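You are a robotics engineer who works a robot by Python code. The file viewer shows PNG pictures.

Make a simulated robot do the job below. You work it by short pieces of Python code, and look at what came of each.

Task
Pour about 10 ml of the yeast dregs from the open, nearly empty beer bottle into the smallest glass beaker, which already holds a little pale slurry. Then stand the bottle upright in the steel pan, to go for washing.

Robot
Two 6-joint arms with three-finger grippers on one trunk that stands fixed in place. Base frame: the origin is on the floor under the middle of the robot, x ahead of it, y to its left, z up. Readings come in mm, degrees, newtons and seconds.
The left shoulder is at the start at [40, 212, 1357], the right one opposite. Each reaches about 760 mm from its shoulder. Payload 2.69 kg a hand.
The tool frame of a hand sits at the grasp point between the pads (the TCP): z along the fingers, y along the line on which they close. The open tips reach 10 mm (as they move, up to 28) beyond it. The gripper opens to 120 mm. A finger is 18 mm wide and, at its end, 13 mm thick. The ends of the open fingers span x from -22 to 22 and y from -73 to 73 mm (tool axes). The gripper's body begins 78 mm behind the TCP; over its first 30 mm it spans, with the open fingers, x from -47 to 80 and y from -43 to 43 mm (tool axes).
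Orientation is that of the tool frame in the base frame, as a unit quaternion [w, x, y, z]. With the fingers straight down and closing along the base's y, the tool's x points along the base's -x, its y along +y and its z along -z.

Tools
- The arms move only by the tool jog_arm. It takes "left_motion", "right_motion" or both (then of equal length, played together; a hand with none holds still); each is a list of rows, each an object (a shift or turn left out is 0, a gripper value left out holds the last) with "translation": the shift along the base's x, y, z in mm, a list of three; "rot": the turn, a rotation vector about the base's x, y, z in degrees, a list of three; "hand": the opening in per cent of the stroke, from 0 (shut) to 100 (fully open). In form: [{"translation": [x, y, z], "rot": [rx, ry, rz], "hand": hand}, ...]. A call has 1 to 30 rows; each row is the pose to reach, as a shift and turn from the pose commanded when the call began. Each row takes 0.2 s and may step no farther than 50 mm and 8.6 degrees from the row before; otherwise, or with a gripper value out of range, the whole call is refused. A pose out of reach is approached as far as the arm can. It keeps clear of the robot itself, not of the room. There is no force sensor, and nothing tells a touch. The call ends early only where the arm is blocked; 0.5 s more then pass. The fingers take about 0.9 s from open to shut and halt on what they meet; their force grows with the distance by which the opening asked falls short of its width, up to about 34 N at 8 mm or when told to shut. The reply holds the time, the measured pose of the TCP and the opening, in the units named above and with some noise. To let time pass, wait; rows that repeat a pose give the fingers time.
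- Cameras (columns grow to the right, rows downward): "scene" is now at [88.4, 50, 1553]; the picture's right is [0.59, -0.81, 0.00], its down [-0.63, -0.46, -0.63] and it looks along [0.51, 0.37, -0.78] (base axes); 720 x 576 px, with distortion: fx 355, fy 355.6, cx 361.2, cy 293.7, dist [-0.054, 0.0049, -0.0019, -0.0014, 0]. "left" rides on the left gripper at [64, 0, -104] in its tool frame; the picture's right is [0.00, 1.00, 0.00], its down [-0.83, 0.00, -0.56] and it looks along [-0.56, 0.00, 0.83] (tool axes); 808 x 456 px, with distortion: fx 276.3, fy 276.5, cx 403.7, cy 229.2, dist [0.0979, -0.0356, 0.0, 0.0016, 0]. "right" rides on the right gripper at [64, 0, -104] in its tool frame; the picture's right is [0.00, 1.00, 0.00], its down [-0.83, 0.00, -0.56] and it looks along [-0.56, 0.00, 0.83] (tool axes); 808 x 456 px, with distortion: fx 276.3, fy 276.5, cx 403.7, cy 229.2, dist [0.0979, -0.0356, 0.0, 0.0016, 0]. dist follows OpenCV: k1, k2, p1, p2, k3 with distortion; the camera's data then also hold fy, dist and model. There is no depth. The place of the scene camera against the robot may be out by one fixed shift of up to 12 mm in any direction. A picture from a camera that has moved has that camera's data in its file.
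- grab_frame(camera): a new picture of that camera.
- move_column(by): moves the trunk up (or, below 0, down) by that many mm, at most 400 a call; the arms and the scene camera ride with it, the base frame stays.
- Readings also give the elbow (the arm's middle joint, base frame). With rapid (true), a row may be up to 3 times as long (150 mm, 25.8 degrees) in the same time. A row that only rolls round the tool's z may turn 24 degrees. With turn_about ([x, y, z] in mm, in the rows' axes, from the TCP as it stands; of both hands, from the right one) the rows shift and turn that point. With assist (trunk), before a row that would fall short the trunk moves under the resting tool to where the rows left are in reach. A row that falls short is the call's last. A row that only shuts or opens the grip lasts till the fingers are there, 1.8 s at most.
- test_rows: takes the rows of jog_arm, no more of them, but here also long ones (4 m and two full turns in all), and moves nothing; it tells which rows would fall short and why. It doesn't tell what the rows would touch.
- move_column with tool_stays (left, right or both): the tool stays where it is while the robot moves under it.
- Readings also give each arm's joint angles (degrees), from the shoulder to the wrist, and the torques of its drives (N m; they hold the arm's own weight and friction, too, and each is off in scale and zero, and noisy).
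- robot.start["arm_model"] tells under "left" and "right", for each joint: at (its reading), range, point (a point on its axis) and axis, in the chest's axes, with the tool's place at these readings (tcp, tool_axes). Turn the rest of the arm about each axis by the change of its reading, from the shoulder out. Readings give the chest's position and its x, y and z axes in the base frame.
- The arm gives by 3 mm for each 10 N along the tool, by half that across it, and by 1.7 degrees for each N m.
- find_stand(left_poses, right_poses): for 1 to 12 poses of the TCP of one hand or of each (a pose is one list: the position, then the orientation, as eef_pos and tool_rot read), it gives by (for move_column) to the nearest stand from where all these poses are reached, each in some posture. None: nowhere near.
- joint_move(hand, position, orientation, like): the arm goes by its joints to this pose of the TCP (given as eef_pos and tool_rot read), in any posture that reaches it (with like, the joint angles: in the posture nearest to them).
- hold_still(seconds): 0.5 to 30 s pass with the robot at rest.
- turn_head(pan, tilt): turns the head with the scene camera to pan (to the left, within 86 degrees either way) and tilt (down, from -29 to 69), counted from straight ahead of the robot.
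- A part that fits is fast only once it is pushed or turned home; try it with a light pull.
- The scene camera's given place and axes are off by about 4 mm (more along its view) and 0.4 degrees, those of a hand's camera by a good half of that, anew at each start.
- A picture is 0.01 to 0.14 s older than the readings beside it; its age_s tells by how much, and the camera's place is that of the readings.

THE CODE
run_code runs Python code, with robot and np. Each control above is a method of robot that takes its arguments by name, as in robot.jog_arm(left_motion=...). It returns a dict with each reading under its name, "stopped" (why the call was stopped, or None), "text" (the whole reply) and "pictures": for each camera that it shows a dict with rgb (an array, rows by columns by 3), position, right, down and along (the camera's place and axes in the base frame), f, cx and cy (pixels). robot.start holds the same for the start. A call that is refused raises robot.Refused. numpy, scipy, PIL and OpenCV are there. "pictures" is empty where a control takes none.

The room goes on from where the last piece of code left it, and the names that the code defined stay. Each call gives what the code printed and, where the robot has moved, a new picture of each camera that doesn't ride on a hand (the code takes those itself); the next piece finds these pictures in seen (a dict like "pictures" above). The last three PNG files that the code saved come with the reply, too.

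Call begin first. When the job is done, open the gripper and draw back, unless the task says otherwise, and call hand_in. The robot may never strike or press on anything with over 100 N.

Request:
begin()

```text
The code runs in /workdir/runs/start0.
clock: 0.0
left_eef_pos: [351.0, 395.4, 1320.0]
left_tool_rot: [0.0, 0.001, 1.0, 0.0]
left_grip_width: 120.0
left_joint angles: [-11.5, 143.0, 0.0, 94.0, 142.3, -75.3, 2.4]
left_joint torques: [8.92, 11.33, 0.12, -4.69, -0.08, 0.03, 0.04]
left_elbow: [113.3, 388.2, 1580.5]
right_eef_pos: [552.3, -212.5, 1136.4]
right_tool_rot: [0.0, 0.0, 1.0, 0.0]
right_grip_width: 119.9
right_joint angles: [69.6, 0.0, 0.0, 45.6, 0.0, -115.2, 0.0]
right_joint torques: [15.67, 0.35, 0.48, 3.47, -0.07, -0.21, 0.11]
right_elbow: [322.5, -212.8, 1279.8]
trunk travel left (down, up): [-483.0, 14.0]
chest position: [0.4, -0.8, 1357.5]
chest axes: [[1.0, 0.0, -0.0002], [0.0, 1.0, -0.0001], [0.0002, 0.0001, 1.0]]
head pan, tilt: [36.2, 51.1]
at 0 s; pictures: scene
```

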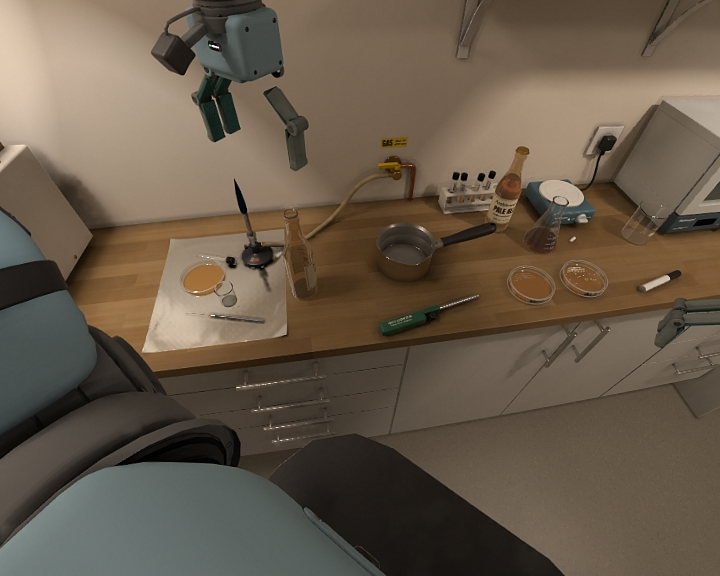

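```python
import cv2, json
from PIL import Image
print(robot.start.keys())
print(robot.start['text'])
print(robot.start['arm_model'])
for k,v in robot.start['pictures'].items():
    print(k,{a:b for a,b in v.items() if a!='rgb'})
r=robot.grab_frame(camera='left')
print(r['text'])
L=r['pictures']['left']
print({a:b for a,b in L.items() if a!='rgb'})
Image.fromarray(L['rgb']).resize((1616,912),Image.LANCZOS).save('l.png')
S=robot.start['pictures']['scene']
Image.fromarray(S['rgb'][150:370,130:400]).resize((1350,1100),Image.LANCZOS).save('s.png')
Image.fromarray(S['rgb'][120:360,360:720]).resize((1440,960),Image.LANCZOS).save('s2.png')
```

```text
dict_keys(['stopped', 'text', 'clock', 'left_eef_pos', 'left_tool_rot', 'left_grip_width', 'left_joint angles', 'left_joint torques', 'left_elbow', 'right_eef_pos', 'right_tool_rot', 'right_grip_width', 'right_joint angles', 'right_joint torques', 'right_elbow', 'trunk travel left (down, up)', 'chest position', 'chest axes', 'head pan, tilt', 'pictures', 'arm_model'])
clock: 0.0
left_eef_pos: [351.0, 395.4, 1320.0]
left_tool_rot: [0.0, 0.001, 1.0, 0.0]
left_grip_width: 120.0
left_joint angles: [-11.5, 143.0, 0.0, 94.0, 142.3, -75.3, 2.4]
left_joint torques: [8.92, 11.33, 0.12, -4.69, -0.08, 0.03, 0.04]
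left_elbow: [113.3, 388.2, 1580.5]
right_eef_pos: [552.3, -212.5, 1136.4]
right_tool_rot: [0.0, 0.0, 1.0, 0.0]
right_grip_width: 119.9
right_joint angles: [69.6, 0.0, 0.0, 45.6, 0.0, -115.2, 0.0]
right_joint torques: [15.67, 0.35, 0.48, 3.47, -0.07, -0.21, 0.11]
right_elbow: [322.5, -212.8, 1279.8]
trunk travel left (down, up): [-483.0, 14.0]
chest position: [0.4, -0.8, 1357.5]
chest axes: [[1.0, 0.0, -0.0002], [0.0, 1.0, -0.0001], [0.0002, 0.0001, 1.0]]
head pan, tilt: [36.2, 51.1]
{'left': {'at': [-11.52, 142.99, 0.0, 93.98, 142.33, -75.26, 2.44], 'range': [[-66.0, 170.0], [-23.0, 147.0], [0.0, 0.0], [2.0, 144.0], [-164.0, 164.0], [-115.0, 115.0], [-172.0, 172.0]], 'point': [[39.7, 147.2, 0.1], [39.7, 211.9, 0.1], [53.7, 264.8, 69.0], [113.6, 388.3, 224.0], [193.8, 401.8, 225.9], [350.7, 395.0, 184.7], [350.8, 395.1, 129.7]], 'axis': [[0.0, -1.0, -0.0001], [0.9799, 0.0, -0.1995], [0.0, 0.0, 0.0], [-0.1201, 0.7986, -0.5898], [-0.9665, 0.0417, 0.2533], [-0.0436, -0.999, -0.0017], [-0.0013, -0.0017, 1.0]], 'slides': [False, False, False, False, False, False, False], 'tcp': [351.0, 395.3, -35.6], 'tool_axes': [[-1.0, 0.001, -0.0013], [0.001, 1.0, 0.0017], [0.0013, 0.0017, -1.0]]}, 'right': {'at': [69.58, 0.0, 0.0, 45.56, 0.01, -115.17, 0.02], 'range': [[-66.0, 170.0], [-23.0, 147.0], [0.0, 0.0], [2.0, 144.0], [-164.0, 164.0], [-115.0, 115.0], [-172.0, 172.0]], 'point': [[39.7, -147.6, 0.1], [39.7, -212.3, 0.1], [122.2, -212.3, -30.6], [324.1, -212.3, -76.2], [405.1, -212.3, -68.8], [552.1, -212.3, 0.3], [552.1, -212.3, -54.7]], 'axis': [[0.0, -1.0, -0.0001], [-0.3487, 0.0001, -0.9372], [0.0, 0.0, 0.0], [-0.0001, -1.0, -0.0001], [0.9052, -0.0001, 0.425], [0.0, -1.0, -0.0003], [-0.0002, 0.0003, -1.0]], 'slides': [False, False, False, False, False, False, False], 'tcp': [552.1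, -212.2, -220.1], 'tool_axes': [[-1.0, 0.0003, 0.0002], [0.0003, 1.0, 0.0003], [-0.0002, 0.0003, -1.0]]}}
scene {'position': array([  88.4,   50. , 1553. ]), 'right': array([ 0.5905, -0.807 ,  0.    ]), 'down': array([-0.628 , -0.4595, -0.628 ]), 'along': array([ 0.5068,  0.3709, -0.7782]), 'f': 355.0, 'cx': 361.2, 'cy': 293.7, 'fy': 355.6, 'dist': array([-0.054 ,  0.0049, -0.0019, -0.0014,  0.    ]), 'model': 'radial', 'age_s': 0.039}
right {'position': array([ 489.2, -212.1, 1240.1]), 'right': array([-0.0042,  1.    , -0.0019]), 'down': array([0.8319, 0.0045, 0.5549]), 'along': array([ 5.549e-01,  8.000e-04, -8.319e-01]), 'f': 276.3, 'cx': 403.7, 'cy': 229.2, 'fy': 276.5, 'dist': array([ 0.0979, -0.0356,  0.    ,  0.0016,  0.    ]), 'model': 'radial', 'age_s': 0.044}
left {'position': array([ 287.4,  396.7, 1425.1]), 'right': array([5.7e-03, 1.0e+00, 9.0e-04]), 'down': array([ 0.8308, -0.0052,  0.5565]), 'along': array([ 0.5565, -0.0025, -0.8308]), 'f': 276.3, 'cx': 403.7, 'cy': 229.2, 'fy': 276.5, 'dist': array([ 0.0979, -0.0356,  0.    ,  0.0016,  0.    ]), 'model': 'radial', 'age_s': 0.038}
taken
{'position': array([ 287.4,  396.7, 1425.1]), 'right': array([5.7e-03, 1.0e+00, 9.0e-04]), 'down': array([ 0.8308, -0.0052,  0.5565]), 'along': array([ 0.5565, -0.0025, -0.8308]), 'f': 276.3, 'cx': 403.7, 'cy': 229.2, 'fy': 276.5, 'dist': array([ 0.0979, -0.0356,  0.    ,  0.0016,  0.    ]), 'model': 'radial', 'age_s': 0.038}
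at 0 s; pictures: l.png, s.png, s2.png
```

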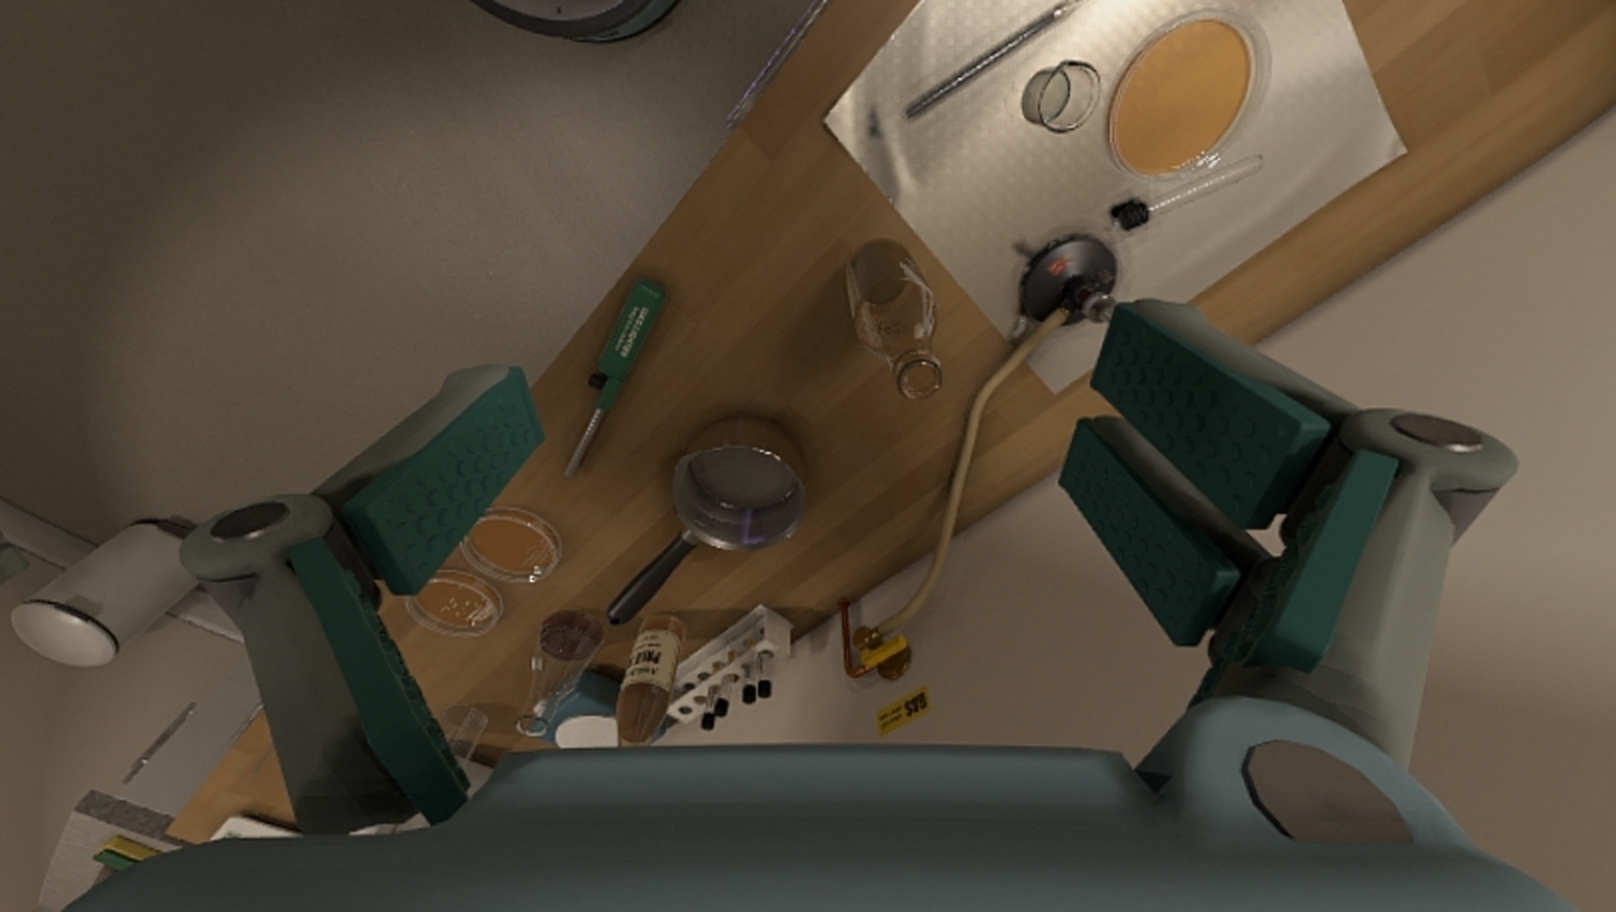

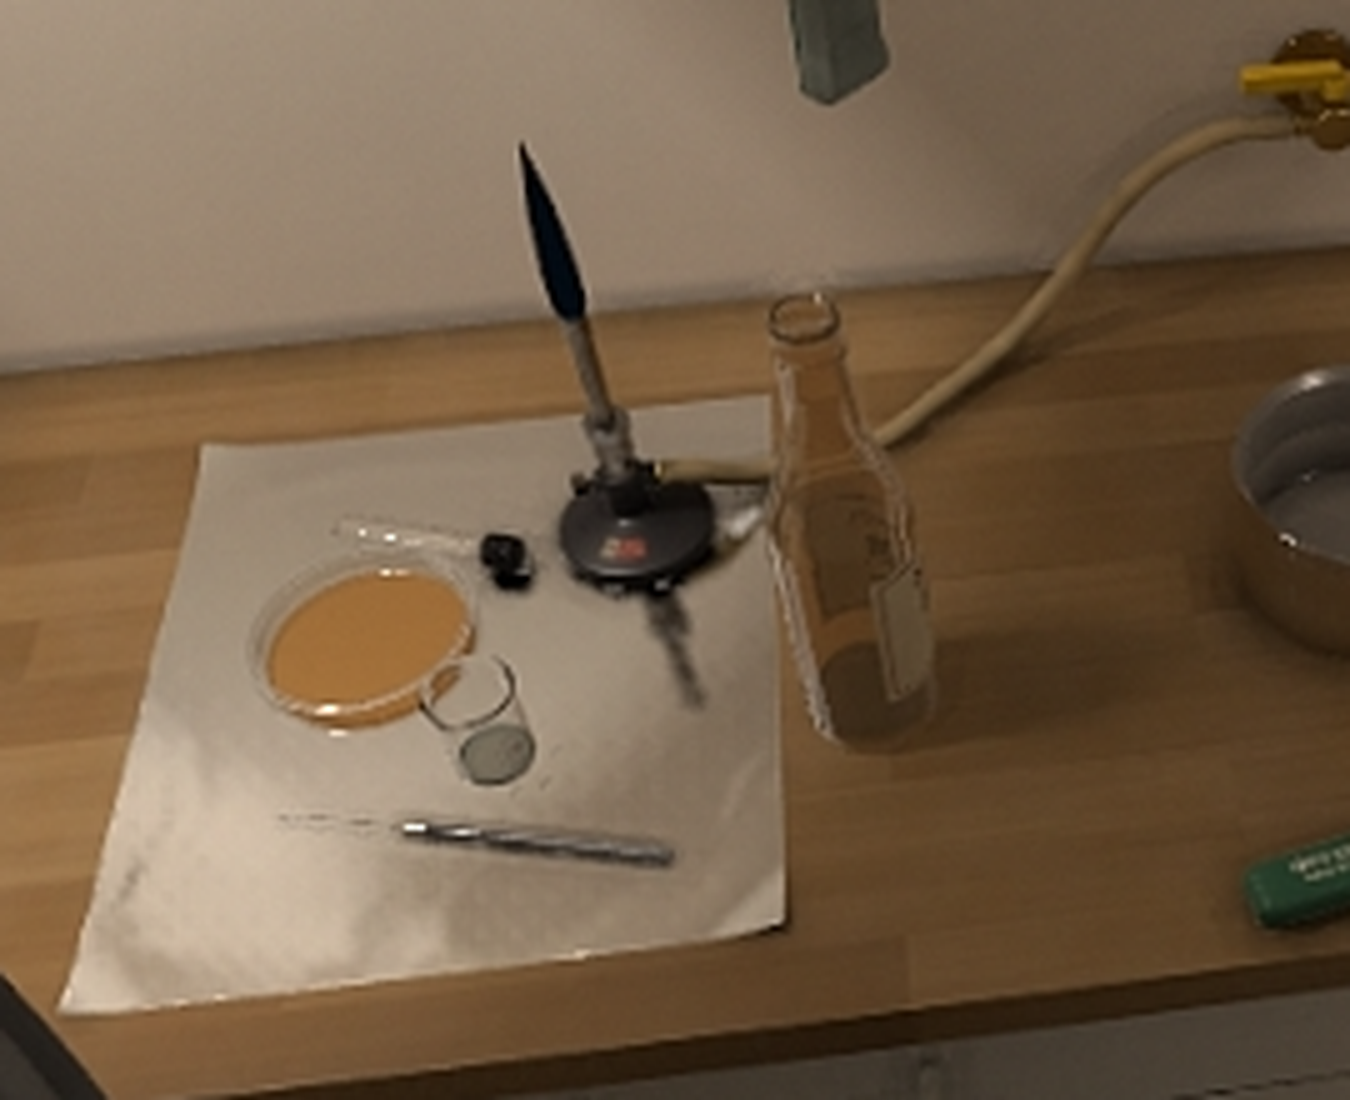

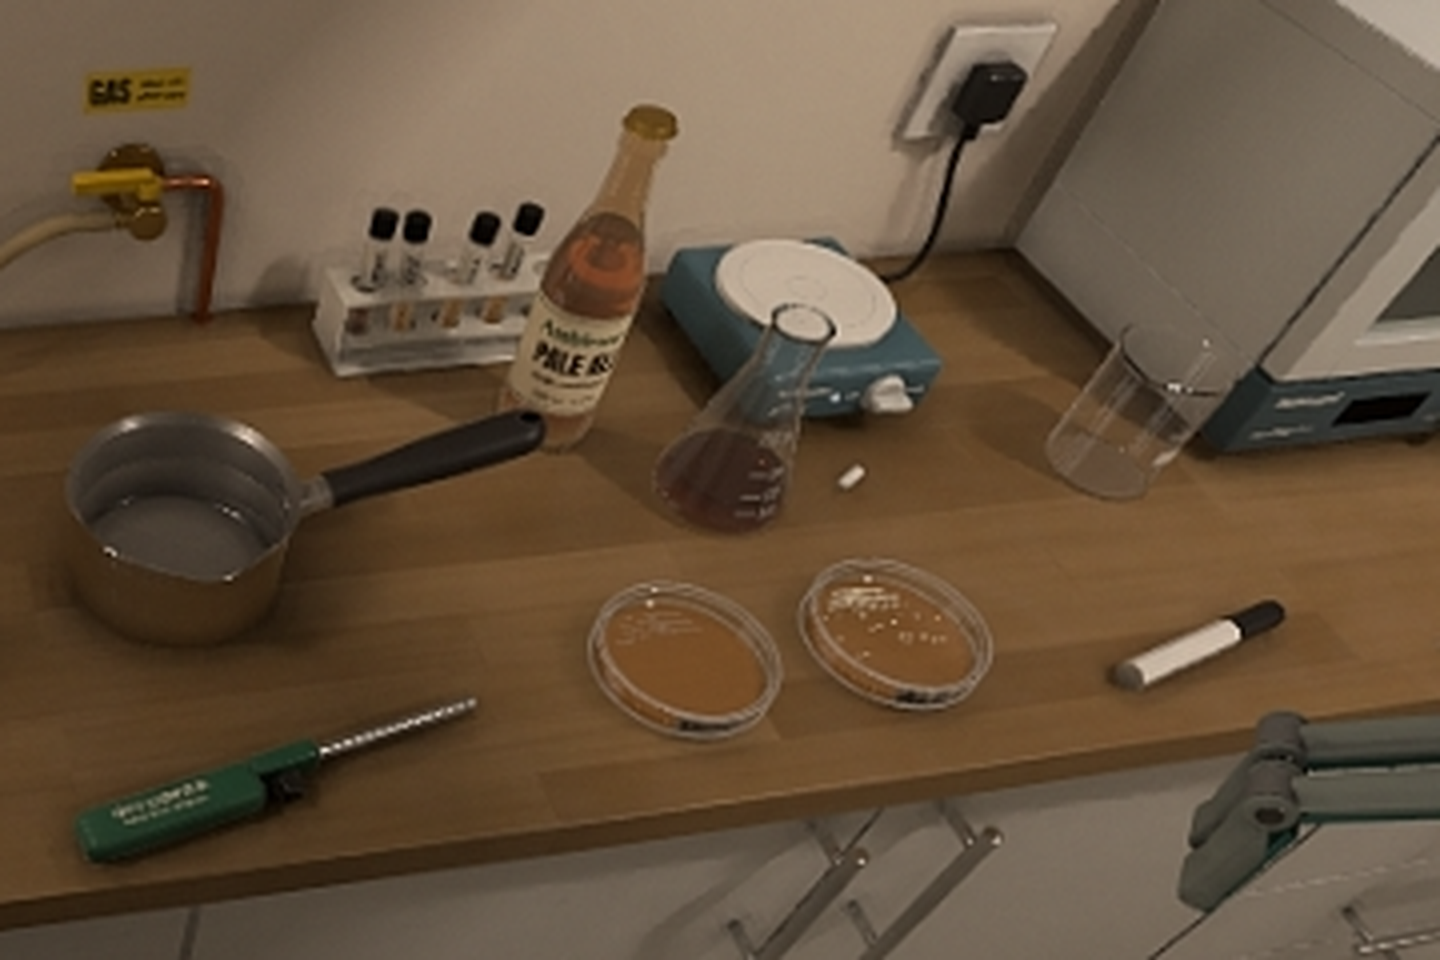

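```python
from scipy.spatial.transform import Rotation as Rot
from scipy.optimize import least_squares
np.set_printoptions(precision=2,suppress=True,linewidth=160)
def Kof(c): return np.array([[c['f'],0,c['cx']],[0,c.get('fy',c['f']),c['cy']],[0,0,1.]])
def Rof(c):
    M=np.array([c['right'],c['down'],c['along']],float)
    u,s,vt=np.linalg.svd(M); return u@vt
def ray(c,u,v):
    p=cv2.undistortPointsIter(np.array([[[u,v]]],float),Kof(c),np.array(c['dist'],float),None,None,(3,100,1e-9))[0,0]
    d=Rof(c).T@np.array([p[0],p[1],1.]); return np.array(c['position'],float),d/np.linalg.norm(d)
def proj(c,P):
    P=np.atleast_2d(np.array(P,float)); q=(P-np.array(c['position']))@Rof(c).T
    x=q[:,0]/q[:,2]; y=q[:,1]/q[:,2]; k1,k2,p1,p2,k3=c['dist']; r2=x*x+y*y
    f=1+k1*r2+k2*r2*r2+k3*r2**3
    xd=x*f+2*p1*x*y+p2*(r2+2*x*x); yd=y*f+p1*(r2+2*y*y)+2*p2*x*y
    return np.stack([c['f']*xd+c['cx'],c.get('fy',c['f'])*yd+c['cy']],1)
def onz(c,u,v,z):
    o,d=ray(c,u,v); return o+d*(z-o[2])/d[2]
def tri(*obs):
    A=np.zeros((3,3));b=np.zeros(3);rs=[]
    for c,u,v in obs:
        o,d=ray(c,u,v); M=np.eye(3)-np.outer(d,d); A+=M;b+=M@o; rs.append((o,M))
    P=np.linalg.solve(A,b); return P,[round(float(np.linalg.norm(M@(P-o))),1) for o,M in rs]
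def crop(c,x0,y0,x1,y1,s,name,gain=1.0,grid=True,pts=None):
    im=c['rgb'] if isinstance(c,dict) else c
    a=np.clip(im[y0:y1,x0:x1].astype(float)*gain,0,255).astype(np.uint8)
    a=cv2.resize(a,None,fx=s,fy=s,interpolation=cv2.INTER_CUBIC)
    if grid:
        st=10 if (x1-x0)<=200 else (20 if x1-x0<=420 else 50)
        for x in range((x0//st+1)*st,x1,st):
            X=int((x-x0+.5)*s); cv2.line(a,(X,0),(X,8),(255,255,0),1); cv2.putText(a,str(x),(X-12,20),0,0.4,(255,255,0),1)
        for y in range((y0//st+1)*st,y1,st):
            Y=int((y-y0+.5)*s); cv2.line(a,(0,Y),(8,Y),(255,255,0),1); cv2.putText(a,str(y),(10,Y+4),0,0.4,(255,255,0),1)
    if pts is not None:
        for p in pts:
            cv2.circle(a,(int(round((p[0]-x0+.5)*s-.5)),int(round((p[1]-y0+.5)*s-.5))),1,(0,255,0),-1)
    if name: Image.fromarray(a).save(name)
    return a
def s1(x,y): return (S,130+(x+.5)/5-.5,150+(y+.5)/5-.5)
def s2(x,y): return (S,360+(x+.5)/4-.5,120+(y+.5)/4-.5)
def l1(x,y): return (L,(x+.5)/2-.5,(y+.5)/2-.5)
for n,a,b in [('foil FR',s1(785,928),l1(825,122)),('foil BL',s1(203,445),l1(1406,152)),('foil BR',s1(770,397),l1(1054,393)),
 ('bottle mouth',s1(804,317),l1(919,376)),('beaker rim',s1(468,692),l1(1070,96)),('beaker liq',s1(497,755),l1(1046,98)),('pan rim',s2(185,495),l1(740,498)),('burner top',s1(575,320),l1(1112,310)),
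 ('loop end',s1(674,857),l1(908,113)),('lighter tip',s2(477,704),l1(568,475)),('panhandle',s2(532,420),l1(614,615)),('dish',s1(365,640),l1(1185,95)),('bottle base',s1(875,695),l1(882,275))]:
    print(n,tri(a,b))
R0=robot.start['pictures']['right']
crop(R0,0,0,808,456,2,'r.png',1.3)
```

```text
foil FR (array([315.9 , 409.51, 924.6 ]), [0.4, 0.4])
foil BL (array([340.58, 827.01, 951.97]), [3.6, 3.6])
foil BR (array([537.16, 629.16, 944.75]), [2.0, 2.0])
bottle mouth (array([ 422.33,  455.33, 1148.95]), [3.7, 3.7])
beaker rim (array([301.81, 567.9 , 979.52]), [0.2, 0.2])
beaker liq (array([303.13, 569.23, 933.99]), [1.1, 1.1])
pan rim (array([635.01, 325.33, 984.56]), [4.6, 4.6])
burner top (array([ 400.2 ,  565.69, 1112.11]), [3.3, 3.3])
loop end (array([311.63, 470.71, 928.57]), [1.1, 1.1])
lighter tip (array([647.2 , 129.99, 923.84]), [3.8, 3.8])
panhandle (array([ 776.58,  180.31, 1013.48]), [7.6, 7.6])
dish (array([304.73, 656.83, 950.63]), [0.2, 0.2])
bottle base (array([427.74, 460.12, 930.68]), [1.8, 1.8])
at 0 s; pictures: r.png
```

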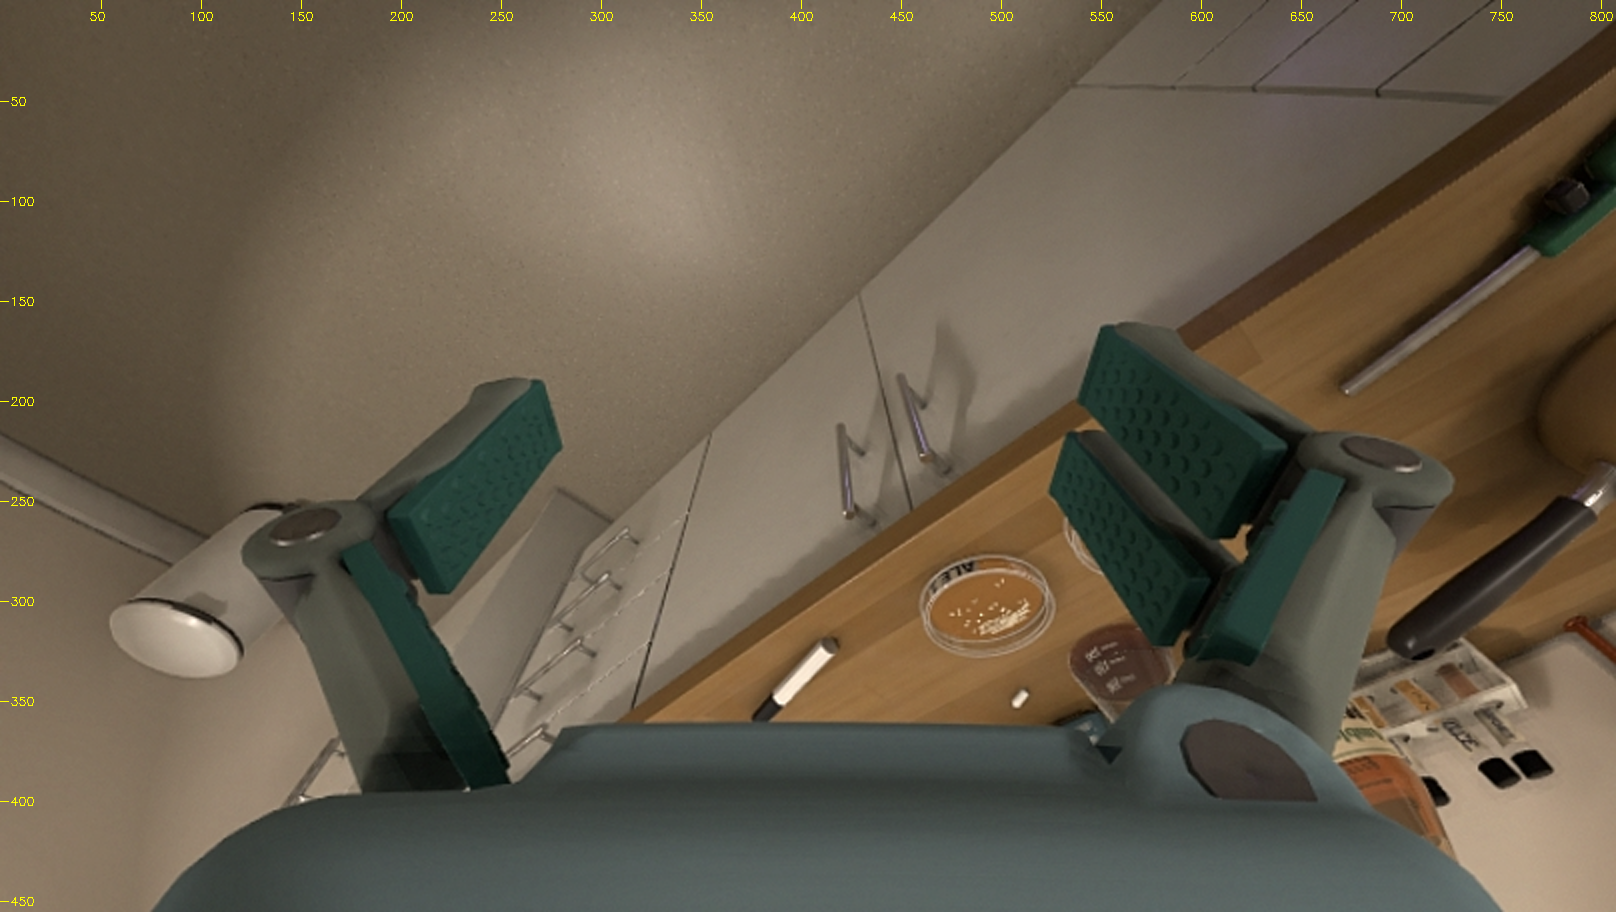

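```python
AM=robot.start['arm_model']
def fk(side,q,chest=np.array([0.4,-0.8,1357.5]),allp=False):
    m=AM[side]; R=np.eye(3); t=np.zeros(3); pts=[]
    for i in range(7):
        a=np.array(m['axis'][i]); p=np.array(m['point'][i])
        pts.append(R@p+t+chest)
        if np.linalg.norm(a)<.5: continue
        Ri=Rot.from_rotvec(a/np.linalg.norm(a)*np.radians(q[i]-m['at'][i])).as_matrix()
        t=t+R@(p-Ri@p); R=R@Ri
    P=R@np.array(m['tcp'])+t+chest; Rt=R@np.array(m['tool_axes']).T
    return (P,Rt,np.array(pts)) if allp else (P,Rt)
def q2R(q): return Rot.from_quat([q[1],q[2],q[3],q[0]]).as_matrix()
def R2q(R):
    q=Rot.from_matrix(R).as_quat(); return [float(q[3]),float(q[0]),float(q[1]),float(q[2])]
idx=[0,1,3,4,5,6]
def ik(side,P,R,q0,cz=1357.5):
    rg=np.array(AM[side]['range'])[idx]; ch=np.array([0.4,-0.8,cz])
    def f(x):
        q=np.zeros(7);q[idx]=x; p,r=fk(side,q,ch)
        return np.r_[p-P,200*Rot.from_matrix(r@R.T).as_rotvec()]
    s=least_squares(f,np.clip(np.array(q0,float)[idx],rg[:,0]+.01,rg[:,1]-.01),bounds=(rg[:,0],rg[:,1]),max_nfev=60)
    q=np.zeros(7);q[idx]=s.x; return q,np.linalg.norm(s.fun)
def ikall(side,P,R,cz=1357.5,n=20):
    rng=np.random.default_rng(0); rg=np.array(AM[side]['range']); out=[]
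    for i in range(n):
        q,e=ik(side,P,R,rng.uniform(rg[:,0],rg[:,1]),cz)
        if e<1 and not any(np.abs(q-o).max()<2 for o in out): out.append(q)
    return out
def sideR(az,pitch=0,up=True):
    a=np.radians(az);p=np.radians(pitch)
    z=np.array([np.cos(a)*np.cos(p),np.sin(a)*np.cos(p),-np.sin(p)])
    x=np.array([np.cos(a)*np.sin(p),np.sin(a)*np.sin(p),np.cos(p)])*(1 if up else -1)
    return np.array([x,np.cross(z,x),z]).T
for u,v in [(165,374),(400,343),(650,308)]: print('edge',onz(S,u,v,920))
for u,v in [(100,228),(400,198),(600,182)]: print('wall',onz(S,u,v,920))
print('burner base',onz(*s1(637,535),935),onz(*l1(1068,278),935))
for cz in [1357,1250,1150]:
  for az in [20,35,50]:
    for pit in [0,20]:
        print(cz,az,pit,[q.round().tolist() for q in ikall('left',np.array([425,457,1010.]),sideR(az,pit),cz,8)])
```

```text
edge [108.71 542.93 920.  ]
edge [442.53 209.82 920.  ]
edge [ 858.72 -211.67  920.  ]
wall [ 260.1  1075.03  920.  ]
wall [859.32 472.58 920.  ]
wall [1320.45    4.36  920.  ]
burner base [434.07 619.54 935.  ] [430.84 618.72 935.  ]
1357 20 0 [[-16.0, 31.0, 0.0, 87.0, 78.0, 26.0, 136.0], [-16.0, 31.0, 0.0, 87.0, -102.0, -26.0, -44.0]]
1357 20 20 [[-18.0, 41.0, 0.0, 104.0, -24.0, -31.0, -109.0], [-18.0, 41.0, 0.0, 104.0, 156.0, 31.0, 71.0]]
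1357 35 0 [[-11.0, 22.0, 0.0, 89.0, -85.0, -36.0, -70.0], [-11.0, 22.0, 0.0, 89.0, 95.0, 36.0, 110.0]]
1357 35 20 [[-12.0, 30.0, 0.0, 105.0, -31.0, -47.0, -113.0]]
1357 50 0 [[-3.0, 13.0, 0.0, 85.0, -84.0, -49.0, -79.0]]
1357 50 20 [[-3.0, 19.0, 0.0, 102.0, -42.0, -60.0, -112.0]]
1250 20 0 [[-23.0, 49.0, 0.0, 113.0, -56.0, -38.0, -77.0], [-23.0, 49.0, 0.0, 113.0, 124.0, 38.0, 103.0]]
1250 20 20 [[-26.0, 70.0, 0.0, 123.0, -14.0, -50.0, -92.0]]
1250 35 0 [[-14.0, 33.0, 0.0, 115.0, -52.0, -49.0, -99.0], [-14.0, 33.0, 0.0, 115.0, 128.0, 49.0, 81.0]]
1250 35 20 [[-10.0, 45.0, 0.0, 125.0, -14.0, -68.0, -116.0]]
1250 50 0 [[-4.0, 19.0, 0.0, 111.0, -60.0, -58.0, -108.0]]
1250 50 20 [[2.0, 27.0, 0.0, 121.0, -29.0, -80.0, -126.0]]
1150 20 0 []
1150 20 20 []
1150 35 0 [[-10.0, 50.0, 0.0, 131.0, -31.0, -68.0, -108.0], [-10.0, 50.0, 0.0, 131.0, 149.0, 68.0, 72.0]]
1150 35 20 [[0.0, 63.0, 0.0, 135.0, 3.0, -85.0, -112.0], [-34.0, 117.0, 0.0, 135.0, 7.0, -79.0, -50.0]]
1150 50 0 [[3.0, 27.0, 0.0, 127.0, -44.0, -73.0, -127.0]]
1150 50 20 [[15.0, 34.0, 0.0, 131.0, -19.0, -100.0, -136.0], [-44.0, 146.0, 0.0, 131.0, -150.0, 82.0, 159.0]]
at 0 s; pictures: none, as the robot has not moved
```

```python
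state={}
def upd(r):
    for k,v in r.items():
        if k not in('pictures','text'): state[k]=v
    if r.get('stopped'): print('STOPPED',r['stopped'])
    return r
upd(robot.start)
def grab(cam): return robot.grab_frame(camera=cam)['pictures'][cam]
upd(robot.turn_head(pan=45,tilt=10)); A=grab('scene')
upd(robot.turn_head(pan=-30,tilt=35)); B=grab('scene')
upd(robot.turn_head(pan=55,tilt=48)); C=grab('scene')
Image.fromarray(np.hstack([A['rgb'],B['rgb']])).save('a.png')
print(C['position'])
crop(C,260,180,520,380,5,'c.png',1.2)
```

```text
[  70.8   71.9 1557.7]
at 5 s; pictures: scene, a.png, c.png
```

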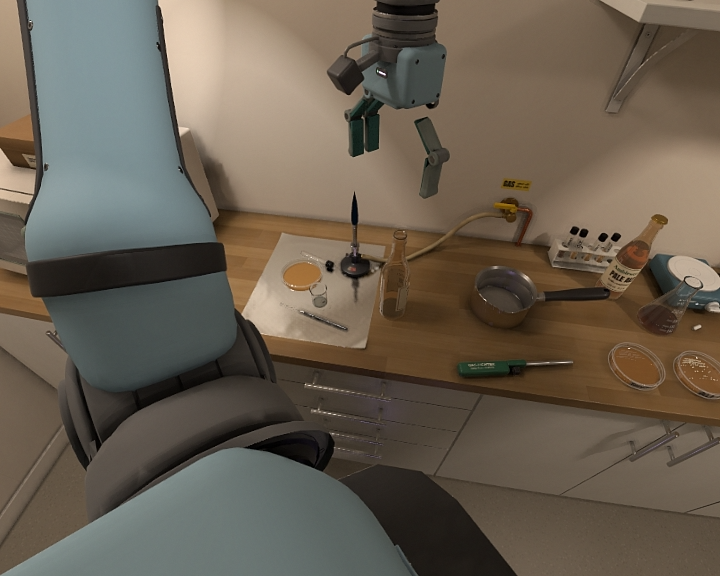

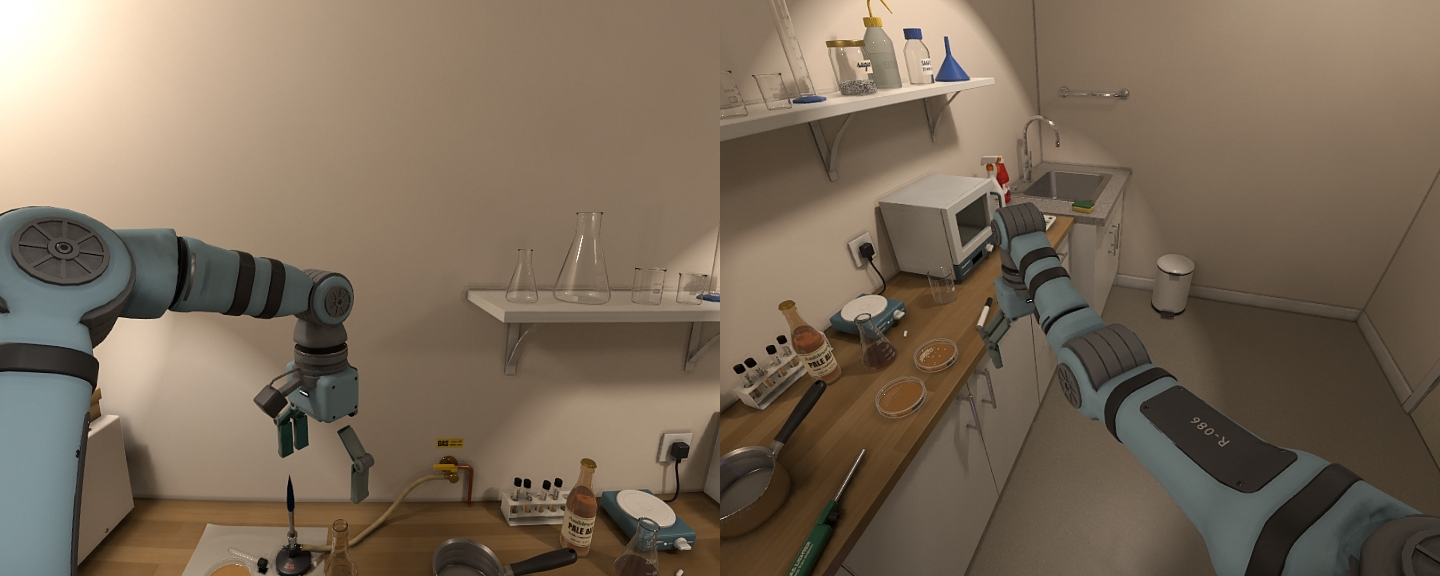

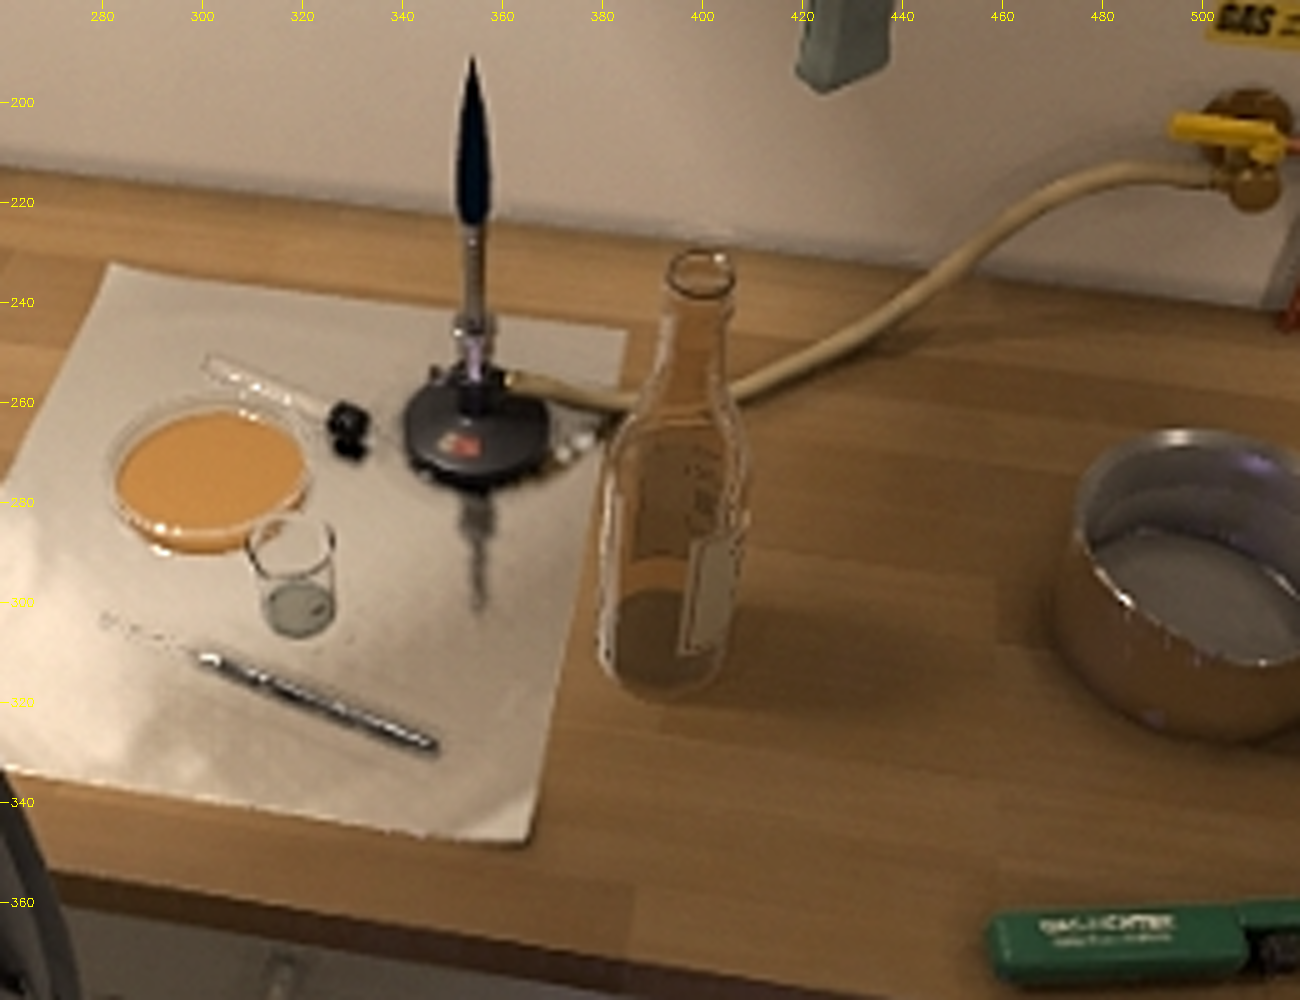

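```python
def un(P): P=np.array(P,float); return np.array([(P[...,0]-P[...,1])/2**.5,(P[...,0]+P[...,1])/2**.5,P[...,2]]).T
def xy(u,n,z): return np.array([(u+n)/2**.5,(n-u)/2**.5,z])
q0=np.array(state['left_joint angles'])
for Pt,Rt in [(np.array([300,400,1250.]),sideR(55,30)),(np.array([280,420,1220.]),sideR(60,20))]:
    sol=ikall('left',Pt,Rt); print([s.round() for s in sol])
    for s in sol:
        if s[1]<90 and s[5]<0:
            for t in np.linspace(0,1,9):
                p,r,pts=fk('left',q0+(s-q0)*t,allp=True); print(p.round(),un(p).round(),r[:,2],'elbow',pts[3].round(),'wrist',pts[5].round())
```

```text
[]
[]
at 5 s; pictures: none, as the robot has not moved
```

```python
for Pt,Rt in [(np.array([300,400,1130.]),sideR(45,20)),(np.array([330,420,1250.]),sideR(45,50)),(np.array([330,420,1250.]),sideR(45,70)),(np.array([300,470,1200.]),sideR(50,45)),(np.array([450,300,1200.]),sideR(20,30)),(np.array([260,450,1100.]),sideR(50,20)),(np.array([300,330,1010.]),sideR(45,10))]:
    sol=ikall('left',Pt,Rt); print(Pt,[s.round() for s in sol])
    for s in sol:
        if s[1]<90 and s[5]<0 and Pt[2]>=1200:
            for t in np.linspace(0,1,7):
                p,r,pts=fk('left',q0+(s-q0)*t,allp=True); print('   ',p.round(),un(p).round(),r[:,2],'elbow',pts[3].round(),'wrist',pts[5].round())
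```

```text
[ 300.  400. 1130.] []
[ 330.  420. 1250.] [array([   4.,  114.,    0.,  143., -113.,   80.,  104.]), array([  4., 114.,   0., 143.,  68., -80., -76.])]
[ 330.  420. 1250.] [array([  2., 120.,   0., 125., -84.,  71.,  82.]), array([  2., 120.,   0., 125.,  96., -71., -98.])]
[ 300.  470. 1200.] []
[ 450.  300. 1200.] [array([  20.,   11.,    0.,  141.,   -9., -104., -165.])]
    [ 351.  395. 1322.] [ -31.  527. 1322.] [ 0.  0. -1.] elbow [ 114.  387. 1582.] wrist [ 351.  394. 1542.]
    [ 314.  454. 1247.] [ -99.  543. 1247.] [-0.03  0.04 -1.  ] elbow [  84.  462. 1505.] wrist [ 321.  444. 1467.]
    [ 315.  468. 1171.] [-108.  554. 1171.] [ 0.06  0.09 -0.99] elbow [  69.  501. 1403.] wrist [ 303.  447. 1390.]
    [ 353.  442. 1119.] [ -63.  563. 1119.] [ 0.26  0.13 -0.96] elbow [  73.  497. 1293.] wrist [ 296.  414. 1329.]
    [ 407.  391. 1110.] [  11.  564. 1110.] [ 0.52  0.15 -0.84] elbow [  95.  451. 1196.] wrist [ 293.  357. 1296.]
    [ 446.  337. 1146.] [  77.  554. 1146.] [ 0.72  0.2  -0.66] elbow [ 130.  370. 1127.] wrist [ 287.  293. 1292.]
    [ 450.  300. 1200.] [ 106.  530. 1200.] [ 0.81  0.3  -0.5 ] elbow [ 165.  266. 1097.] wrist [ 271.  235. 1310.]
[ 260.  450. 1100.] []
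[ 300.  330. 1010.] [array([-32., -10.,   0., 117., -89., -41., -94.]), array([-32.,  -9.,   0., 117.,  91.,  41.,  86.])]
at 5 s; pictures: none, as the robot has not moved
```

```python
cmd={s:[np.array(state[s+'_eef_pos'],float),q2R(state[s+'_tool_rot'])] for s in('left','right')}
def meas(s='left'): return np.array(state[s+'_eef_pos'],float),q2R(state[s+'_tool_rot'])
def sync(s): cmd[s]=list(meas(s))
def rows_for(s,poses,hand=None):
    P0,R0=cmd[s]; rows=[]
    for P,R in poses:
        d={'translation':[float(v) for v in P-P0],'rot':[float(v) for v in np.degrees(Rot.from_matrix(R@R0.T).as_rotvec())]}
        if hand is not None: d['hand']=hand
        rows.append(d)
    return rows
def interp(A,B,step=30,ang=6,ease=True):
    (P0,R0),(P1,R1)=A,B
    rv=Rot.from_matrix(R1@R0.T).as_rotvec()
    n=max(np.linalg.norm(P1-P0)/step,np.degrees(np.linalg.norm(rv))/ang)
    n=max(1,int(np.ceil(n*(1.5 if ease else 1))))
    out=[]
    for i in range(1,n+1):
        t=i/n
        if ease: t=t*t*(3-2*t)
        out.append((P0+(P1-P0)*t,Rot.from_rotvec(rv*t).as_matrix()@R0))
    return out
def play(s,poses,hand=None,quiet=False):
    for i in range(0,len(poses),30):
        ch=poses[i:i+30]
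        r=upd(robot.jog_arm(**{s+'_motion':rows_for(s,ch,hand)}))
        cmd[s]=[ch[-1][0].copy(),ch[-1][1].copy()]
        P,R=meas(s); e=np.linalg.norm(P-cmd[s][0]); ea=np.degrees(Rot.from_matrix(R@cmd[s][1].T).magnitude())
        if r['stopped'] or e>6 or ea>3:
            print(r['text']); sync(s); raise RuntimeError('move fell short %.1f %.1f'%(e,ea))
    if not quiet: print(s,'at',P,'un',un(P),'err %.1f mm %.2f deg'%(e,ea),'q',state[s+'_joint angles'],'grip',state[s+'_grip_width'],'chest',state['chest position'][2])
    return r
def check(s,poses,q=None,cz=None,verbose=True):
    q=np.array(state[s+'_joint angles']) if q is None else q; cz=state['chest position'][2] if cz is None else cz; worst=0;mj=0
    for P,R in poses:
        qn,e=ik(s,P,R,q,cz); mj=max(mj,np.abs(qn-q).max()); q=qn; worst=max(worst,e)
    if verbose: print('check worst %.1f maxjump %.1f'%(worst,mj),q.round())
    return worst,q
def move(s,P,R=None,step=30,ang=5.5,hand=None,quiet=False):
    R=cmd[s][1] if R is None else R
    poses=interp(cmd[s],(np.array(P,float),R),step,ang)
    w,q=check(s,poses,verbose=False)
    if w>3: raise RuntimeError('own IK says unreachable %.1f %s'%(w,q.round()))
    return play(s,poses,hand,quiet)
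views={}
move('left',xy(-130,520,1280),sideR(45,90,False))
views['a']=grab('left')
crop(views['a'],0,0,808,456,2,'a.png',1.2)
for P,R in [(xy(-190,540,1150),sideR(45,90,False)),(xy(-190,540,1080),sideR(45,70,False)),(xy(-190,540,1050),sideR(45,50,False)),(xy(-250,560,1080),sideR(45,70,False))]:
    check('left',interp(cmd['left'],(P,R)))
```

```text
left at [ 277.8  461.  1281.1] un [-129.54  522.41 1281.1 ] err 2.7 mm 0.37 deg q [15.0, 107.6, 0.0, 104.6, 110.5, -100.0, 58.9] grip 120.0 chest 1357.5
check worst 40.6 maxjump 10.9 [   2.   90.    0.   93.   91. -101.   48.]
check worst 64.9 maxjump 11.5 [-20.  90.   0. 116.  62. -81.  79.]
check worst 65.1 maxjump 15.8 [-52.  90.   0. 132.   7. -80. 121.]
check worst 88.7 maxjump 10.8 [-18.  90.   0.  92.  75. -77.  54.]
at 8 s; pictures: scene, a.png
```

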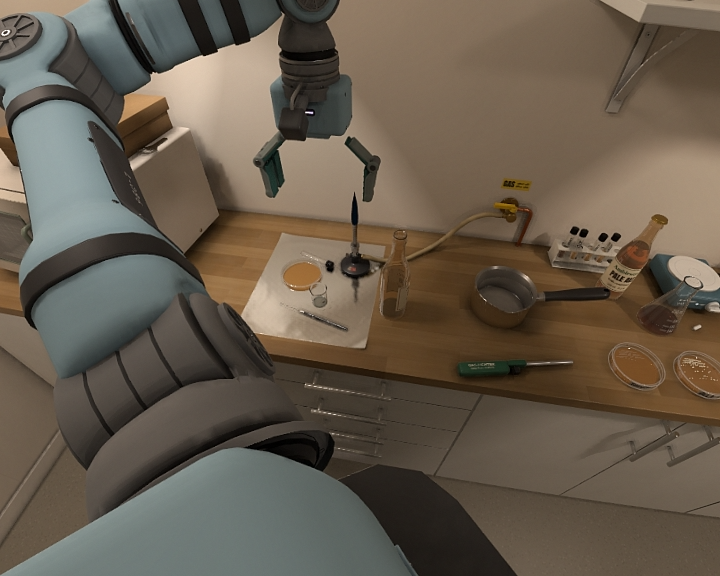

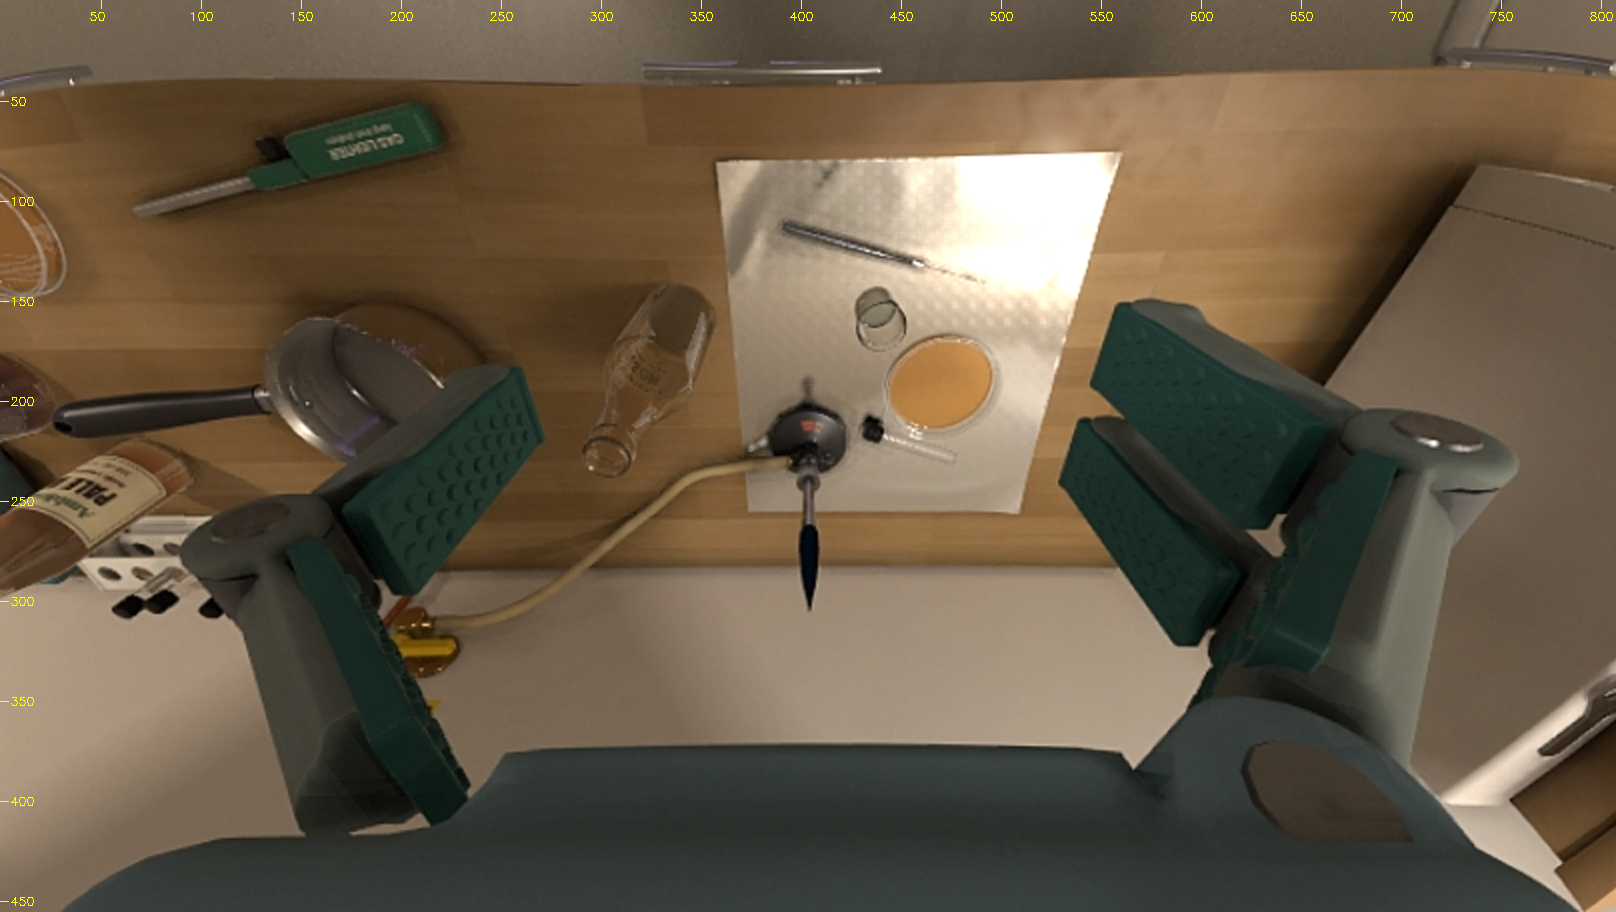

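```python
Va=views['a']
print('flame tip',tri((Va,404,305),(C,354,191)), 'burner top',tri((Va,404,262),(C,354.3,224)))
print('foil FR',tri((Va,358,80.5),(C,365.5,347.5),l1(825,122)))
print('foil BL',tri((Va,509.5,256.5),(C,281.5,232),l1(1406,152)))
print('mouth',tri((Va,303,226),(C,399.8,234.3),l1(919,376)))
print('pan rim',tri((C,503,289),s2(185,495),l1(740,498)))
def pourR(az,tilt,pitch,sgn=1):
    # camera-down grip; bottle axis = -x tool. tilt to the left about horizontal az direction, then pitch about horizontal u axis
    R=sideR(az,0,False); z=R[:,2]
    R=Rot.from_rotvec(-sgn*z*np.radians(tilt)).as_matrix()@R
    R=R@Rot.from_rotvec(np.array([-sgn*np.radians(pitch),0,0])*-1).as_matrix()
    return R
for az in [25,35,45]:
    print('az',az,'grasp',[s.round().tolist() for s in ikall('left',np.array([425,457,1033.]),sideR(az,0,False),n=12)])
    for pit in [0,15,30]:
        R=pourR(az,97,pit); P=np.array([302,568,995.])+115*R[:,0]
        print('   pit',pit,R[:,2],P.round(),[s.round().tolist() for s in ikall('left',P,R,n=12)])
for az in [0,15,30]:
    print('pan',az,[s.round().tolist() for s in ikall('left',np.array([635,325,1035.]),sideR(az,0,False),n=12)])
```

```text
flame tip (array([ 422.14,  602.15, 1160.04]), [3.5, 3.5]) burner top (array([ 423.28,  604.08, 1077.23]), [2.4, 2.4])
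foil FR (array([315.54, 407.43, 927.32]), [1.9, 1.5, 2.2])
foil BL (array([340.38, 828.69, 947.  ]), [3.6, 5.0, 3.2])
mouth (array([ 422.35,  455.66, 1143.9 ]), [3.5, 4.7, 2.4])
pan rim (array([635.12, 325.34, 983.74]), [0.9, 5.0, 4.2])
az 25 grasp [[-16.0, 30.0, 0.0, 95.0, -82.0, -30.0, 115.0], [-16.0, 30.0, 0.0, 95.0, 98.0, 30.0, -65.0]]
   pit 0 [0.91 0.42 0.  ] [ 350.  465. 1009.] [[-30.0, 33.0, 0.0, 96.0, -96.0, -37.0, -129.0], [-30.0, 33.0, 0.0, 96.0, 84.0, 37.0, 51.0]]
   pit 15 [0.86 0.44 0.26] [ 350.  465. 1009.] [[-21.0, 25.0, 0.0, 77.0, 54.0, 51.0, 74.0], [-21.0, 25.0, 0.0, 77.0, -126.0, -51.0, -106.0]]
   pit 30 [0.76 0.42 0.5 ] [ 350.  465. 1009.] [[-6.0, 20.0, 0.0, 50.0, 38.0, 74.0, 89.0], [-6.0, 20.0, 0.0, 50.0, -142.0, -74.0, -91.0]]
az 35 grasp [[-12.0, 24.0, 0.0, 95.0, -76.0, -38.0, 102.0], [-12.0, 24.0, 0.0, 95.0, 104.0, 38.0, -78.0]]
   pit 0 [0.82 0.57 0.  ] [ 367.  474. 1009.] [[-22.0, 27.0, 0.0, 95.0, -85.0, -41.0, -145.0], [-22.0, 27.0, 0.0, 95.0, 95.0, 41.0, 35.0]]
   pit 15 [0.77 0.58 0.26] [ 367.  474. 1009.] [[-14.0, 21.0, 0.0, 76.0, -118.0, -52.0, -118.0], [-14.0, 21.0, 0.0, 76.0, 62.0, 52.0, 62.0]]
   pit 30 [0.67 0.55 0.5 ] [ 367.  474. 1009.] [[-0.0, 17.0, 0.0, 46.0, 44.0, 75.0, 81.0], [-0.0, 17.0, 0.0, 46.0, -136.0, -75.0, -99.0]]
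az 45 grasp [[-7.0, 17.0, 0.0, 93.0, -77.0, -46.0, 96.0], [-7.0, 17.0, 0.0, 93.0, 103.0, 46.0, -84.0]]
   pit 0 [0.71 0.71 0.  ] [ 383.  487. 1009.] [[-14.0, 22.0, 0.0, 91.0, -80.0, -47.0, -155.0], [-14.0, 22.0, 0.0, 91.0, 100.0, 47.0, 25.0]]
   pit 15 [0.66 0.71 0.26] [ 383.  487. 1009.] [[-7.0, 18.0, 0.0, 71.0, -111.0, -56.0, -128.0]]
   pit 30 [0.57 0.66 0.5 ] [ 383.  487. 1009.] [[9.0, 15.0, 0.0, 36.0, 49.0, 79.0, 75.0], [9.0, 15.0, 0.0, 36.0, -131.0, -79.0, -105.0]]
pan 0 [[27.0, 14.0, 0.0, 49.0, -23.0, 16.0, 35.0], [27.0, 14.0, 0.0, 49.0, 157.0, -16.0, -145.0]]
pan 15 [[26.0, 7.0, 0.0, 52.0, -130.0, -16.0, 138.0], [26.0, 7.0, 0.0, 52.0, 50.0, 16.0, -42.0]]
pan 30 [[33.0, 0.0, 0.0, 42.0, -115.0, -33.0, 119.0], [33.0, 0.0, 0.0, 42.0, 65.0, 33.0, -61.0]]
at 8 s; pictures: none, as the robot has not moved
```

```python
def pourR(az,tilt,pitch):
    R=sideR(az,0,False); z=R[:,2]
    R=Rot.from_rotvec(-z*np.radians(tilt)).as_matrix()@R
    return R@Rot.from_rotvec(np.array([-np.radians(pitch),0,0])).as_matrix()
print(pourR(35,97,15)[:,2])
def jpath(s,qs,dq=4):
    out=[]
    for a,b in zip(qs[:-1],qs[1:]):
        a=np.array(a,float);b=np.array(b,float); n=max(1,int(np.ceil(np.abs(b-a).max()/dq)))
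        out+=[a+(b-a)*i/n for i in range(1,n+1)]
    return out
def show(s,qs,every=3):
    for q in qs[::every]+[qs[-1]]:
        p,r,pts=fk(s,q,np.array(state['chest position']),allp=True); print(q.round(),'tcp un',un(p).round(),'z',r[:,2],'x',r[:,0],'elb',un(pts[3]).round(),'wr',un(pts[5]).round())
for P,R in [(xy(-130,520,1240),sideR(45,90,False)),(xy(-130,500,1250),sideR(45,90,False)),(xy(-150,500,1200),sideR(45,60,False)),(xy(-130,470,1040),sideR(45,30,False)),(xy(-130,470,1100),sideR(45,45,False)),(xy(-130,470,1040),sideR(45,0,False)),(xy(-50,480,1040),sideR(35,0,False))]:
    print(un(P),[s.round().tolist() for s in ikall('left',P,R,n=16)])
```

```text
[ 0.81  0.53 -0.26]
[-130.  520. 1240.] []
[-130.  500. 1250.] []
[-150.  500. 1200.] []
[-130.  470. 1040.] [[-47.0, 40.0, 0.0, 142.0, -34.0, -76.0, 85.0]]
[-130.  470. 1100.] []
[-130.  470. 1040.] [[-44.0, 16.0, 0.0, 118.0, -90.0, -55.0, 111.0], [-44.0, 16.0, 0.0, 118.0, 90.0, 55.0, -69.0]]
[ -50.  480. 1040.] [[-36.0, 10.0, 0.0, 116.0, -93.0, -41.0, 105.0], [-36.0, 10.0, 0.0, 116.0, 87.0, 41.0, -75.0]]
at 8 s; pictures: none, as the robot has not moved
```

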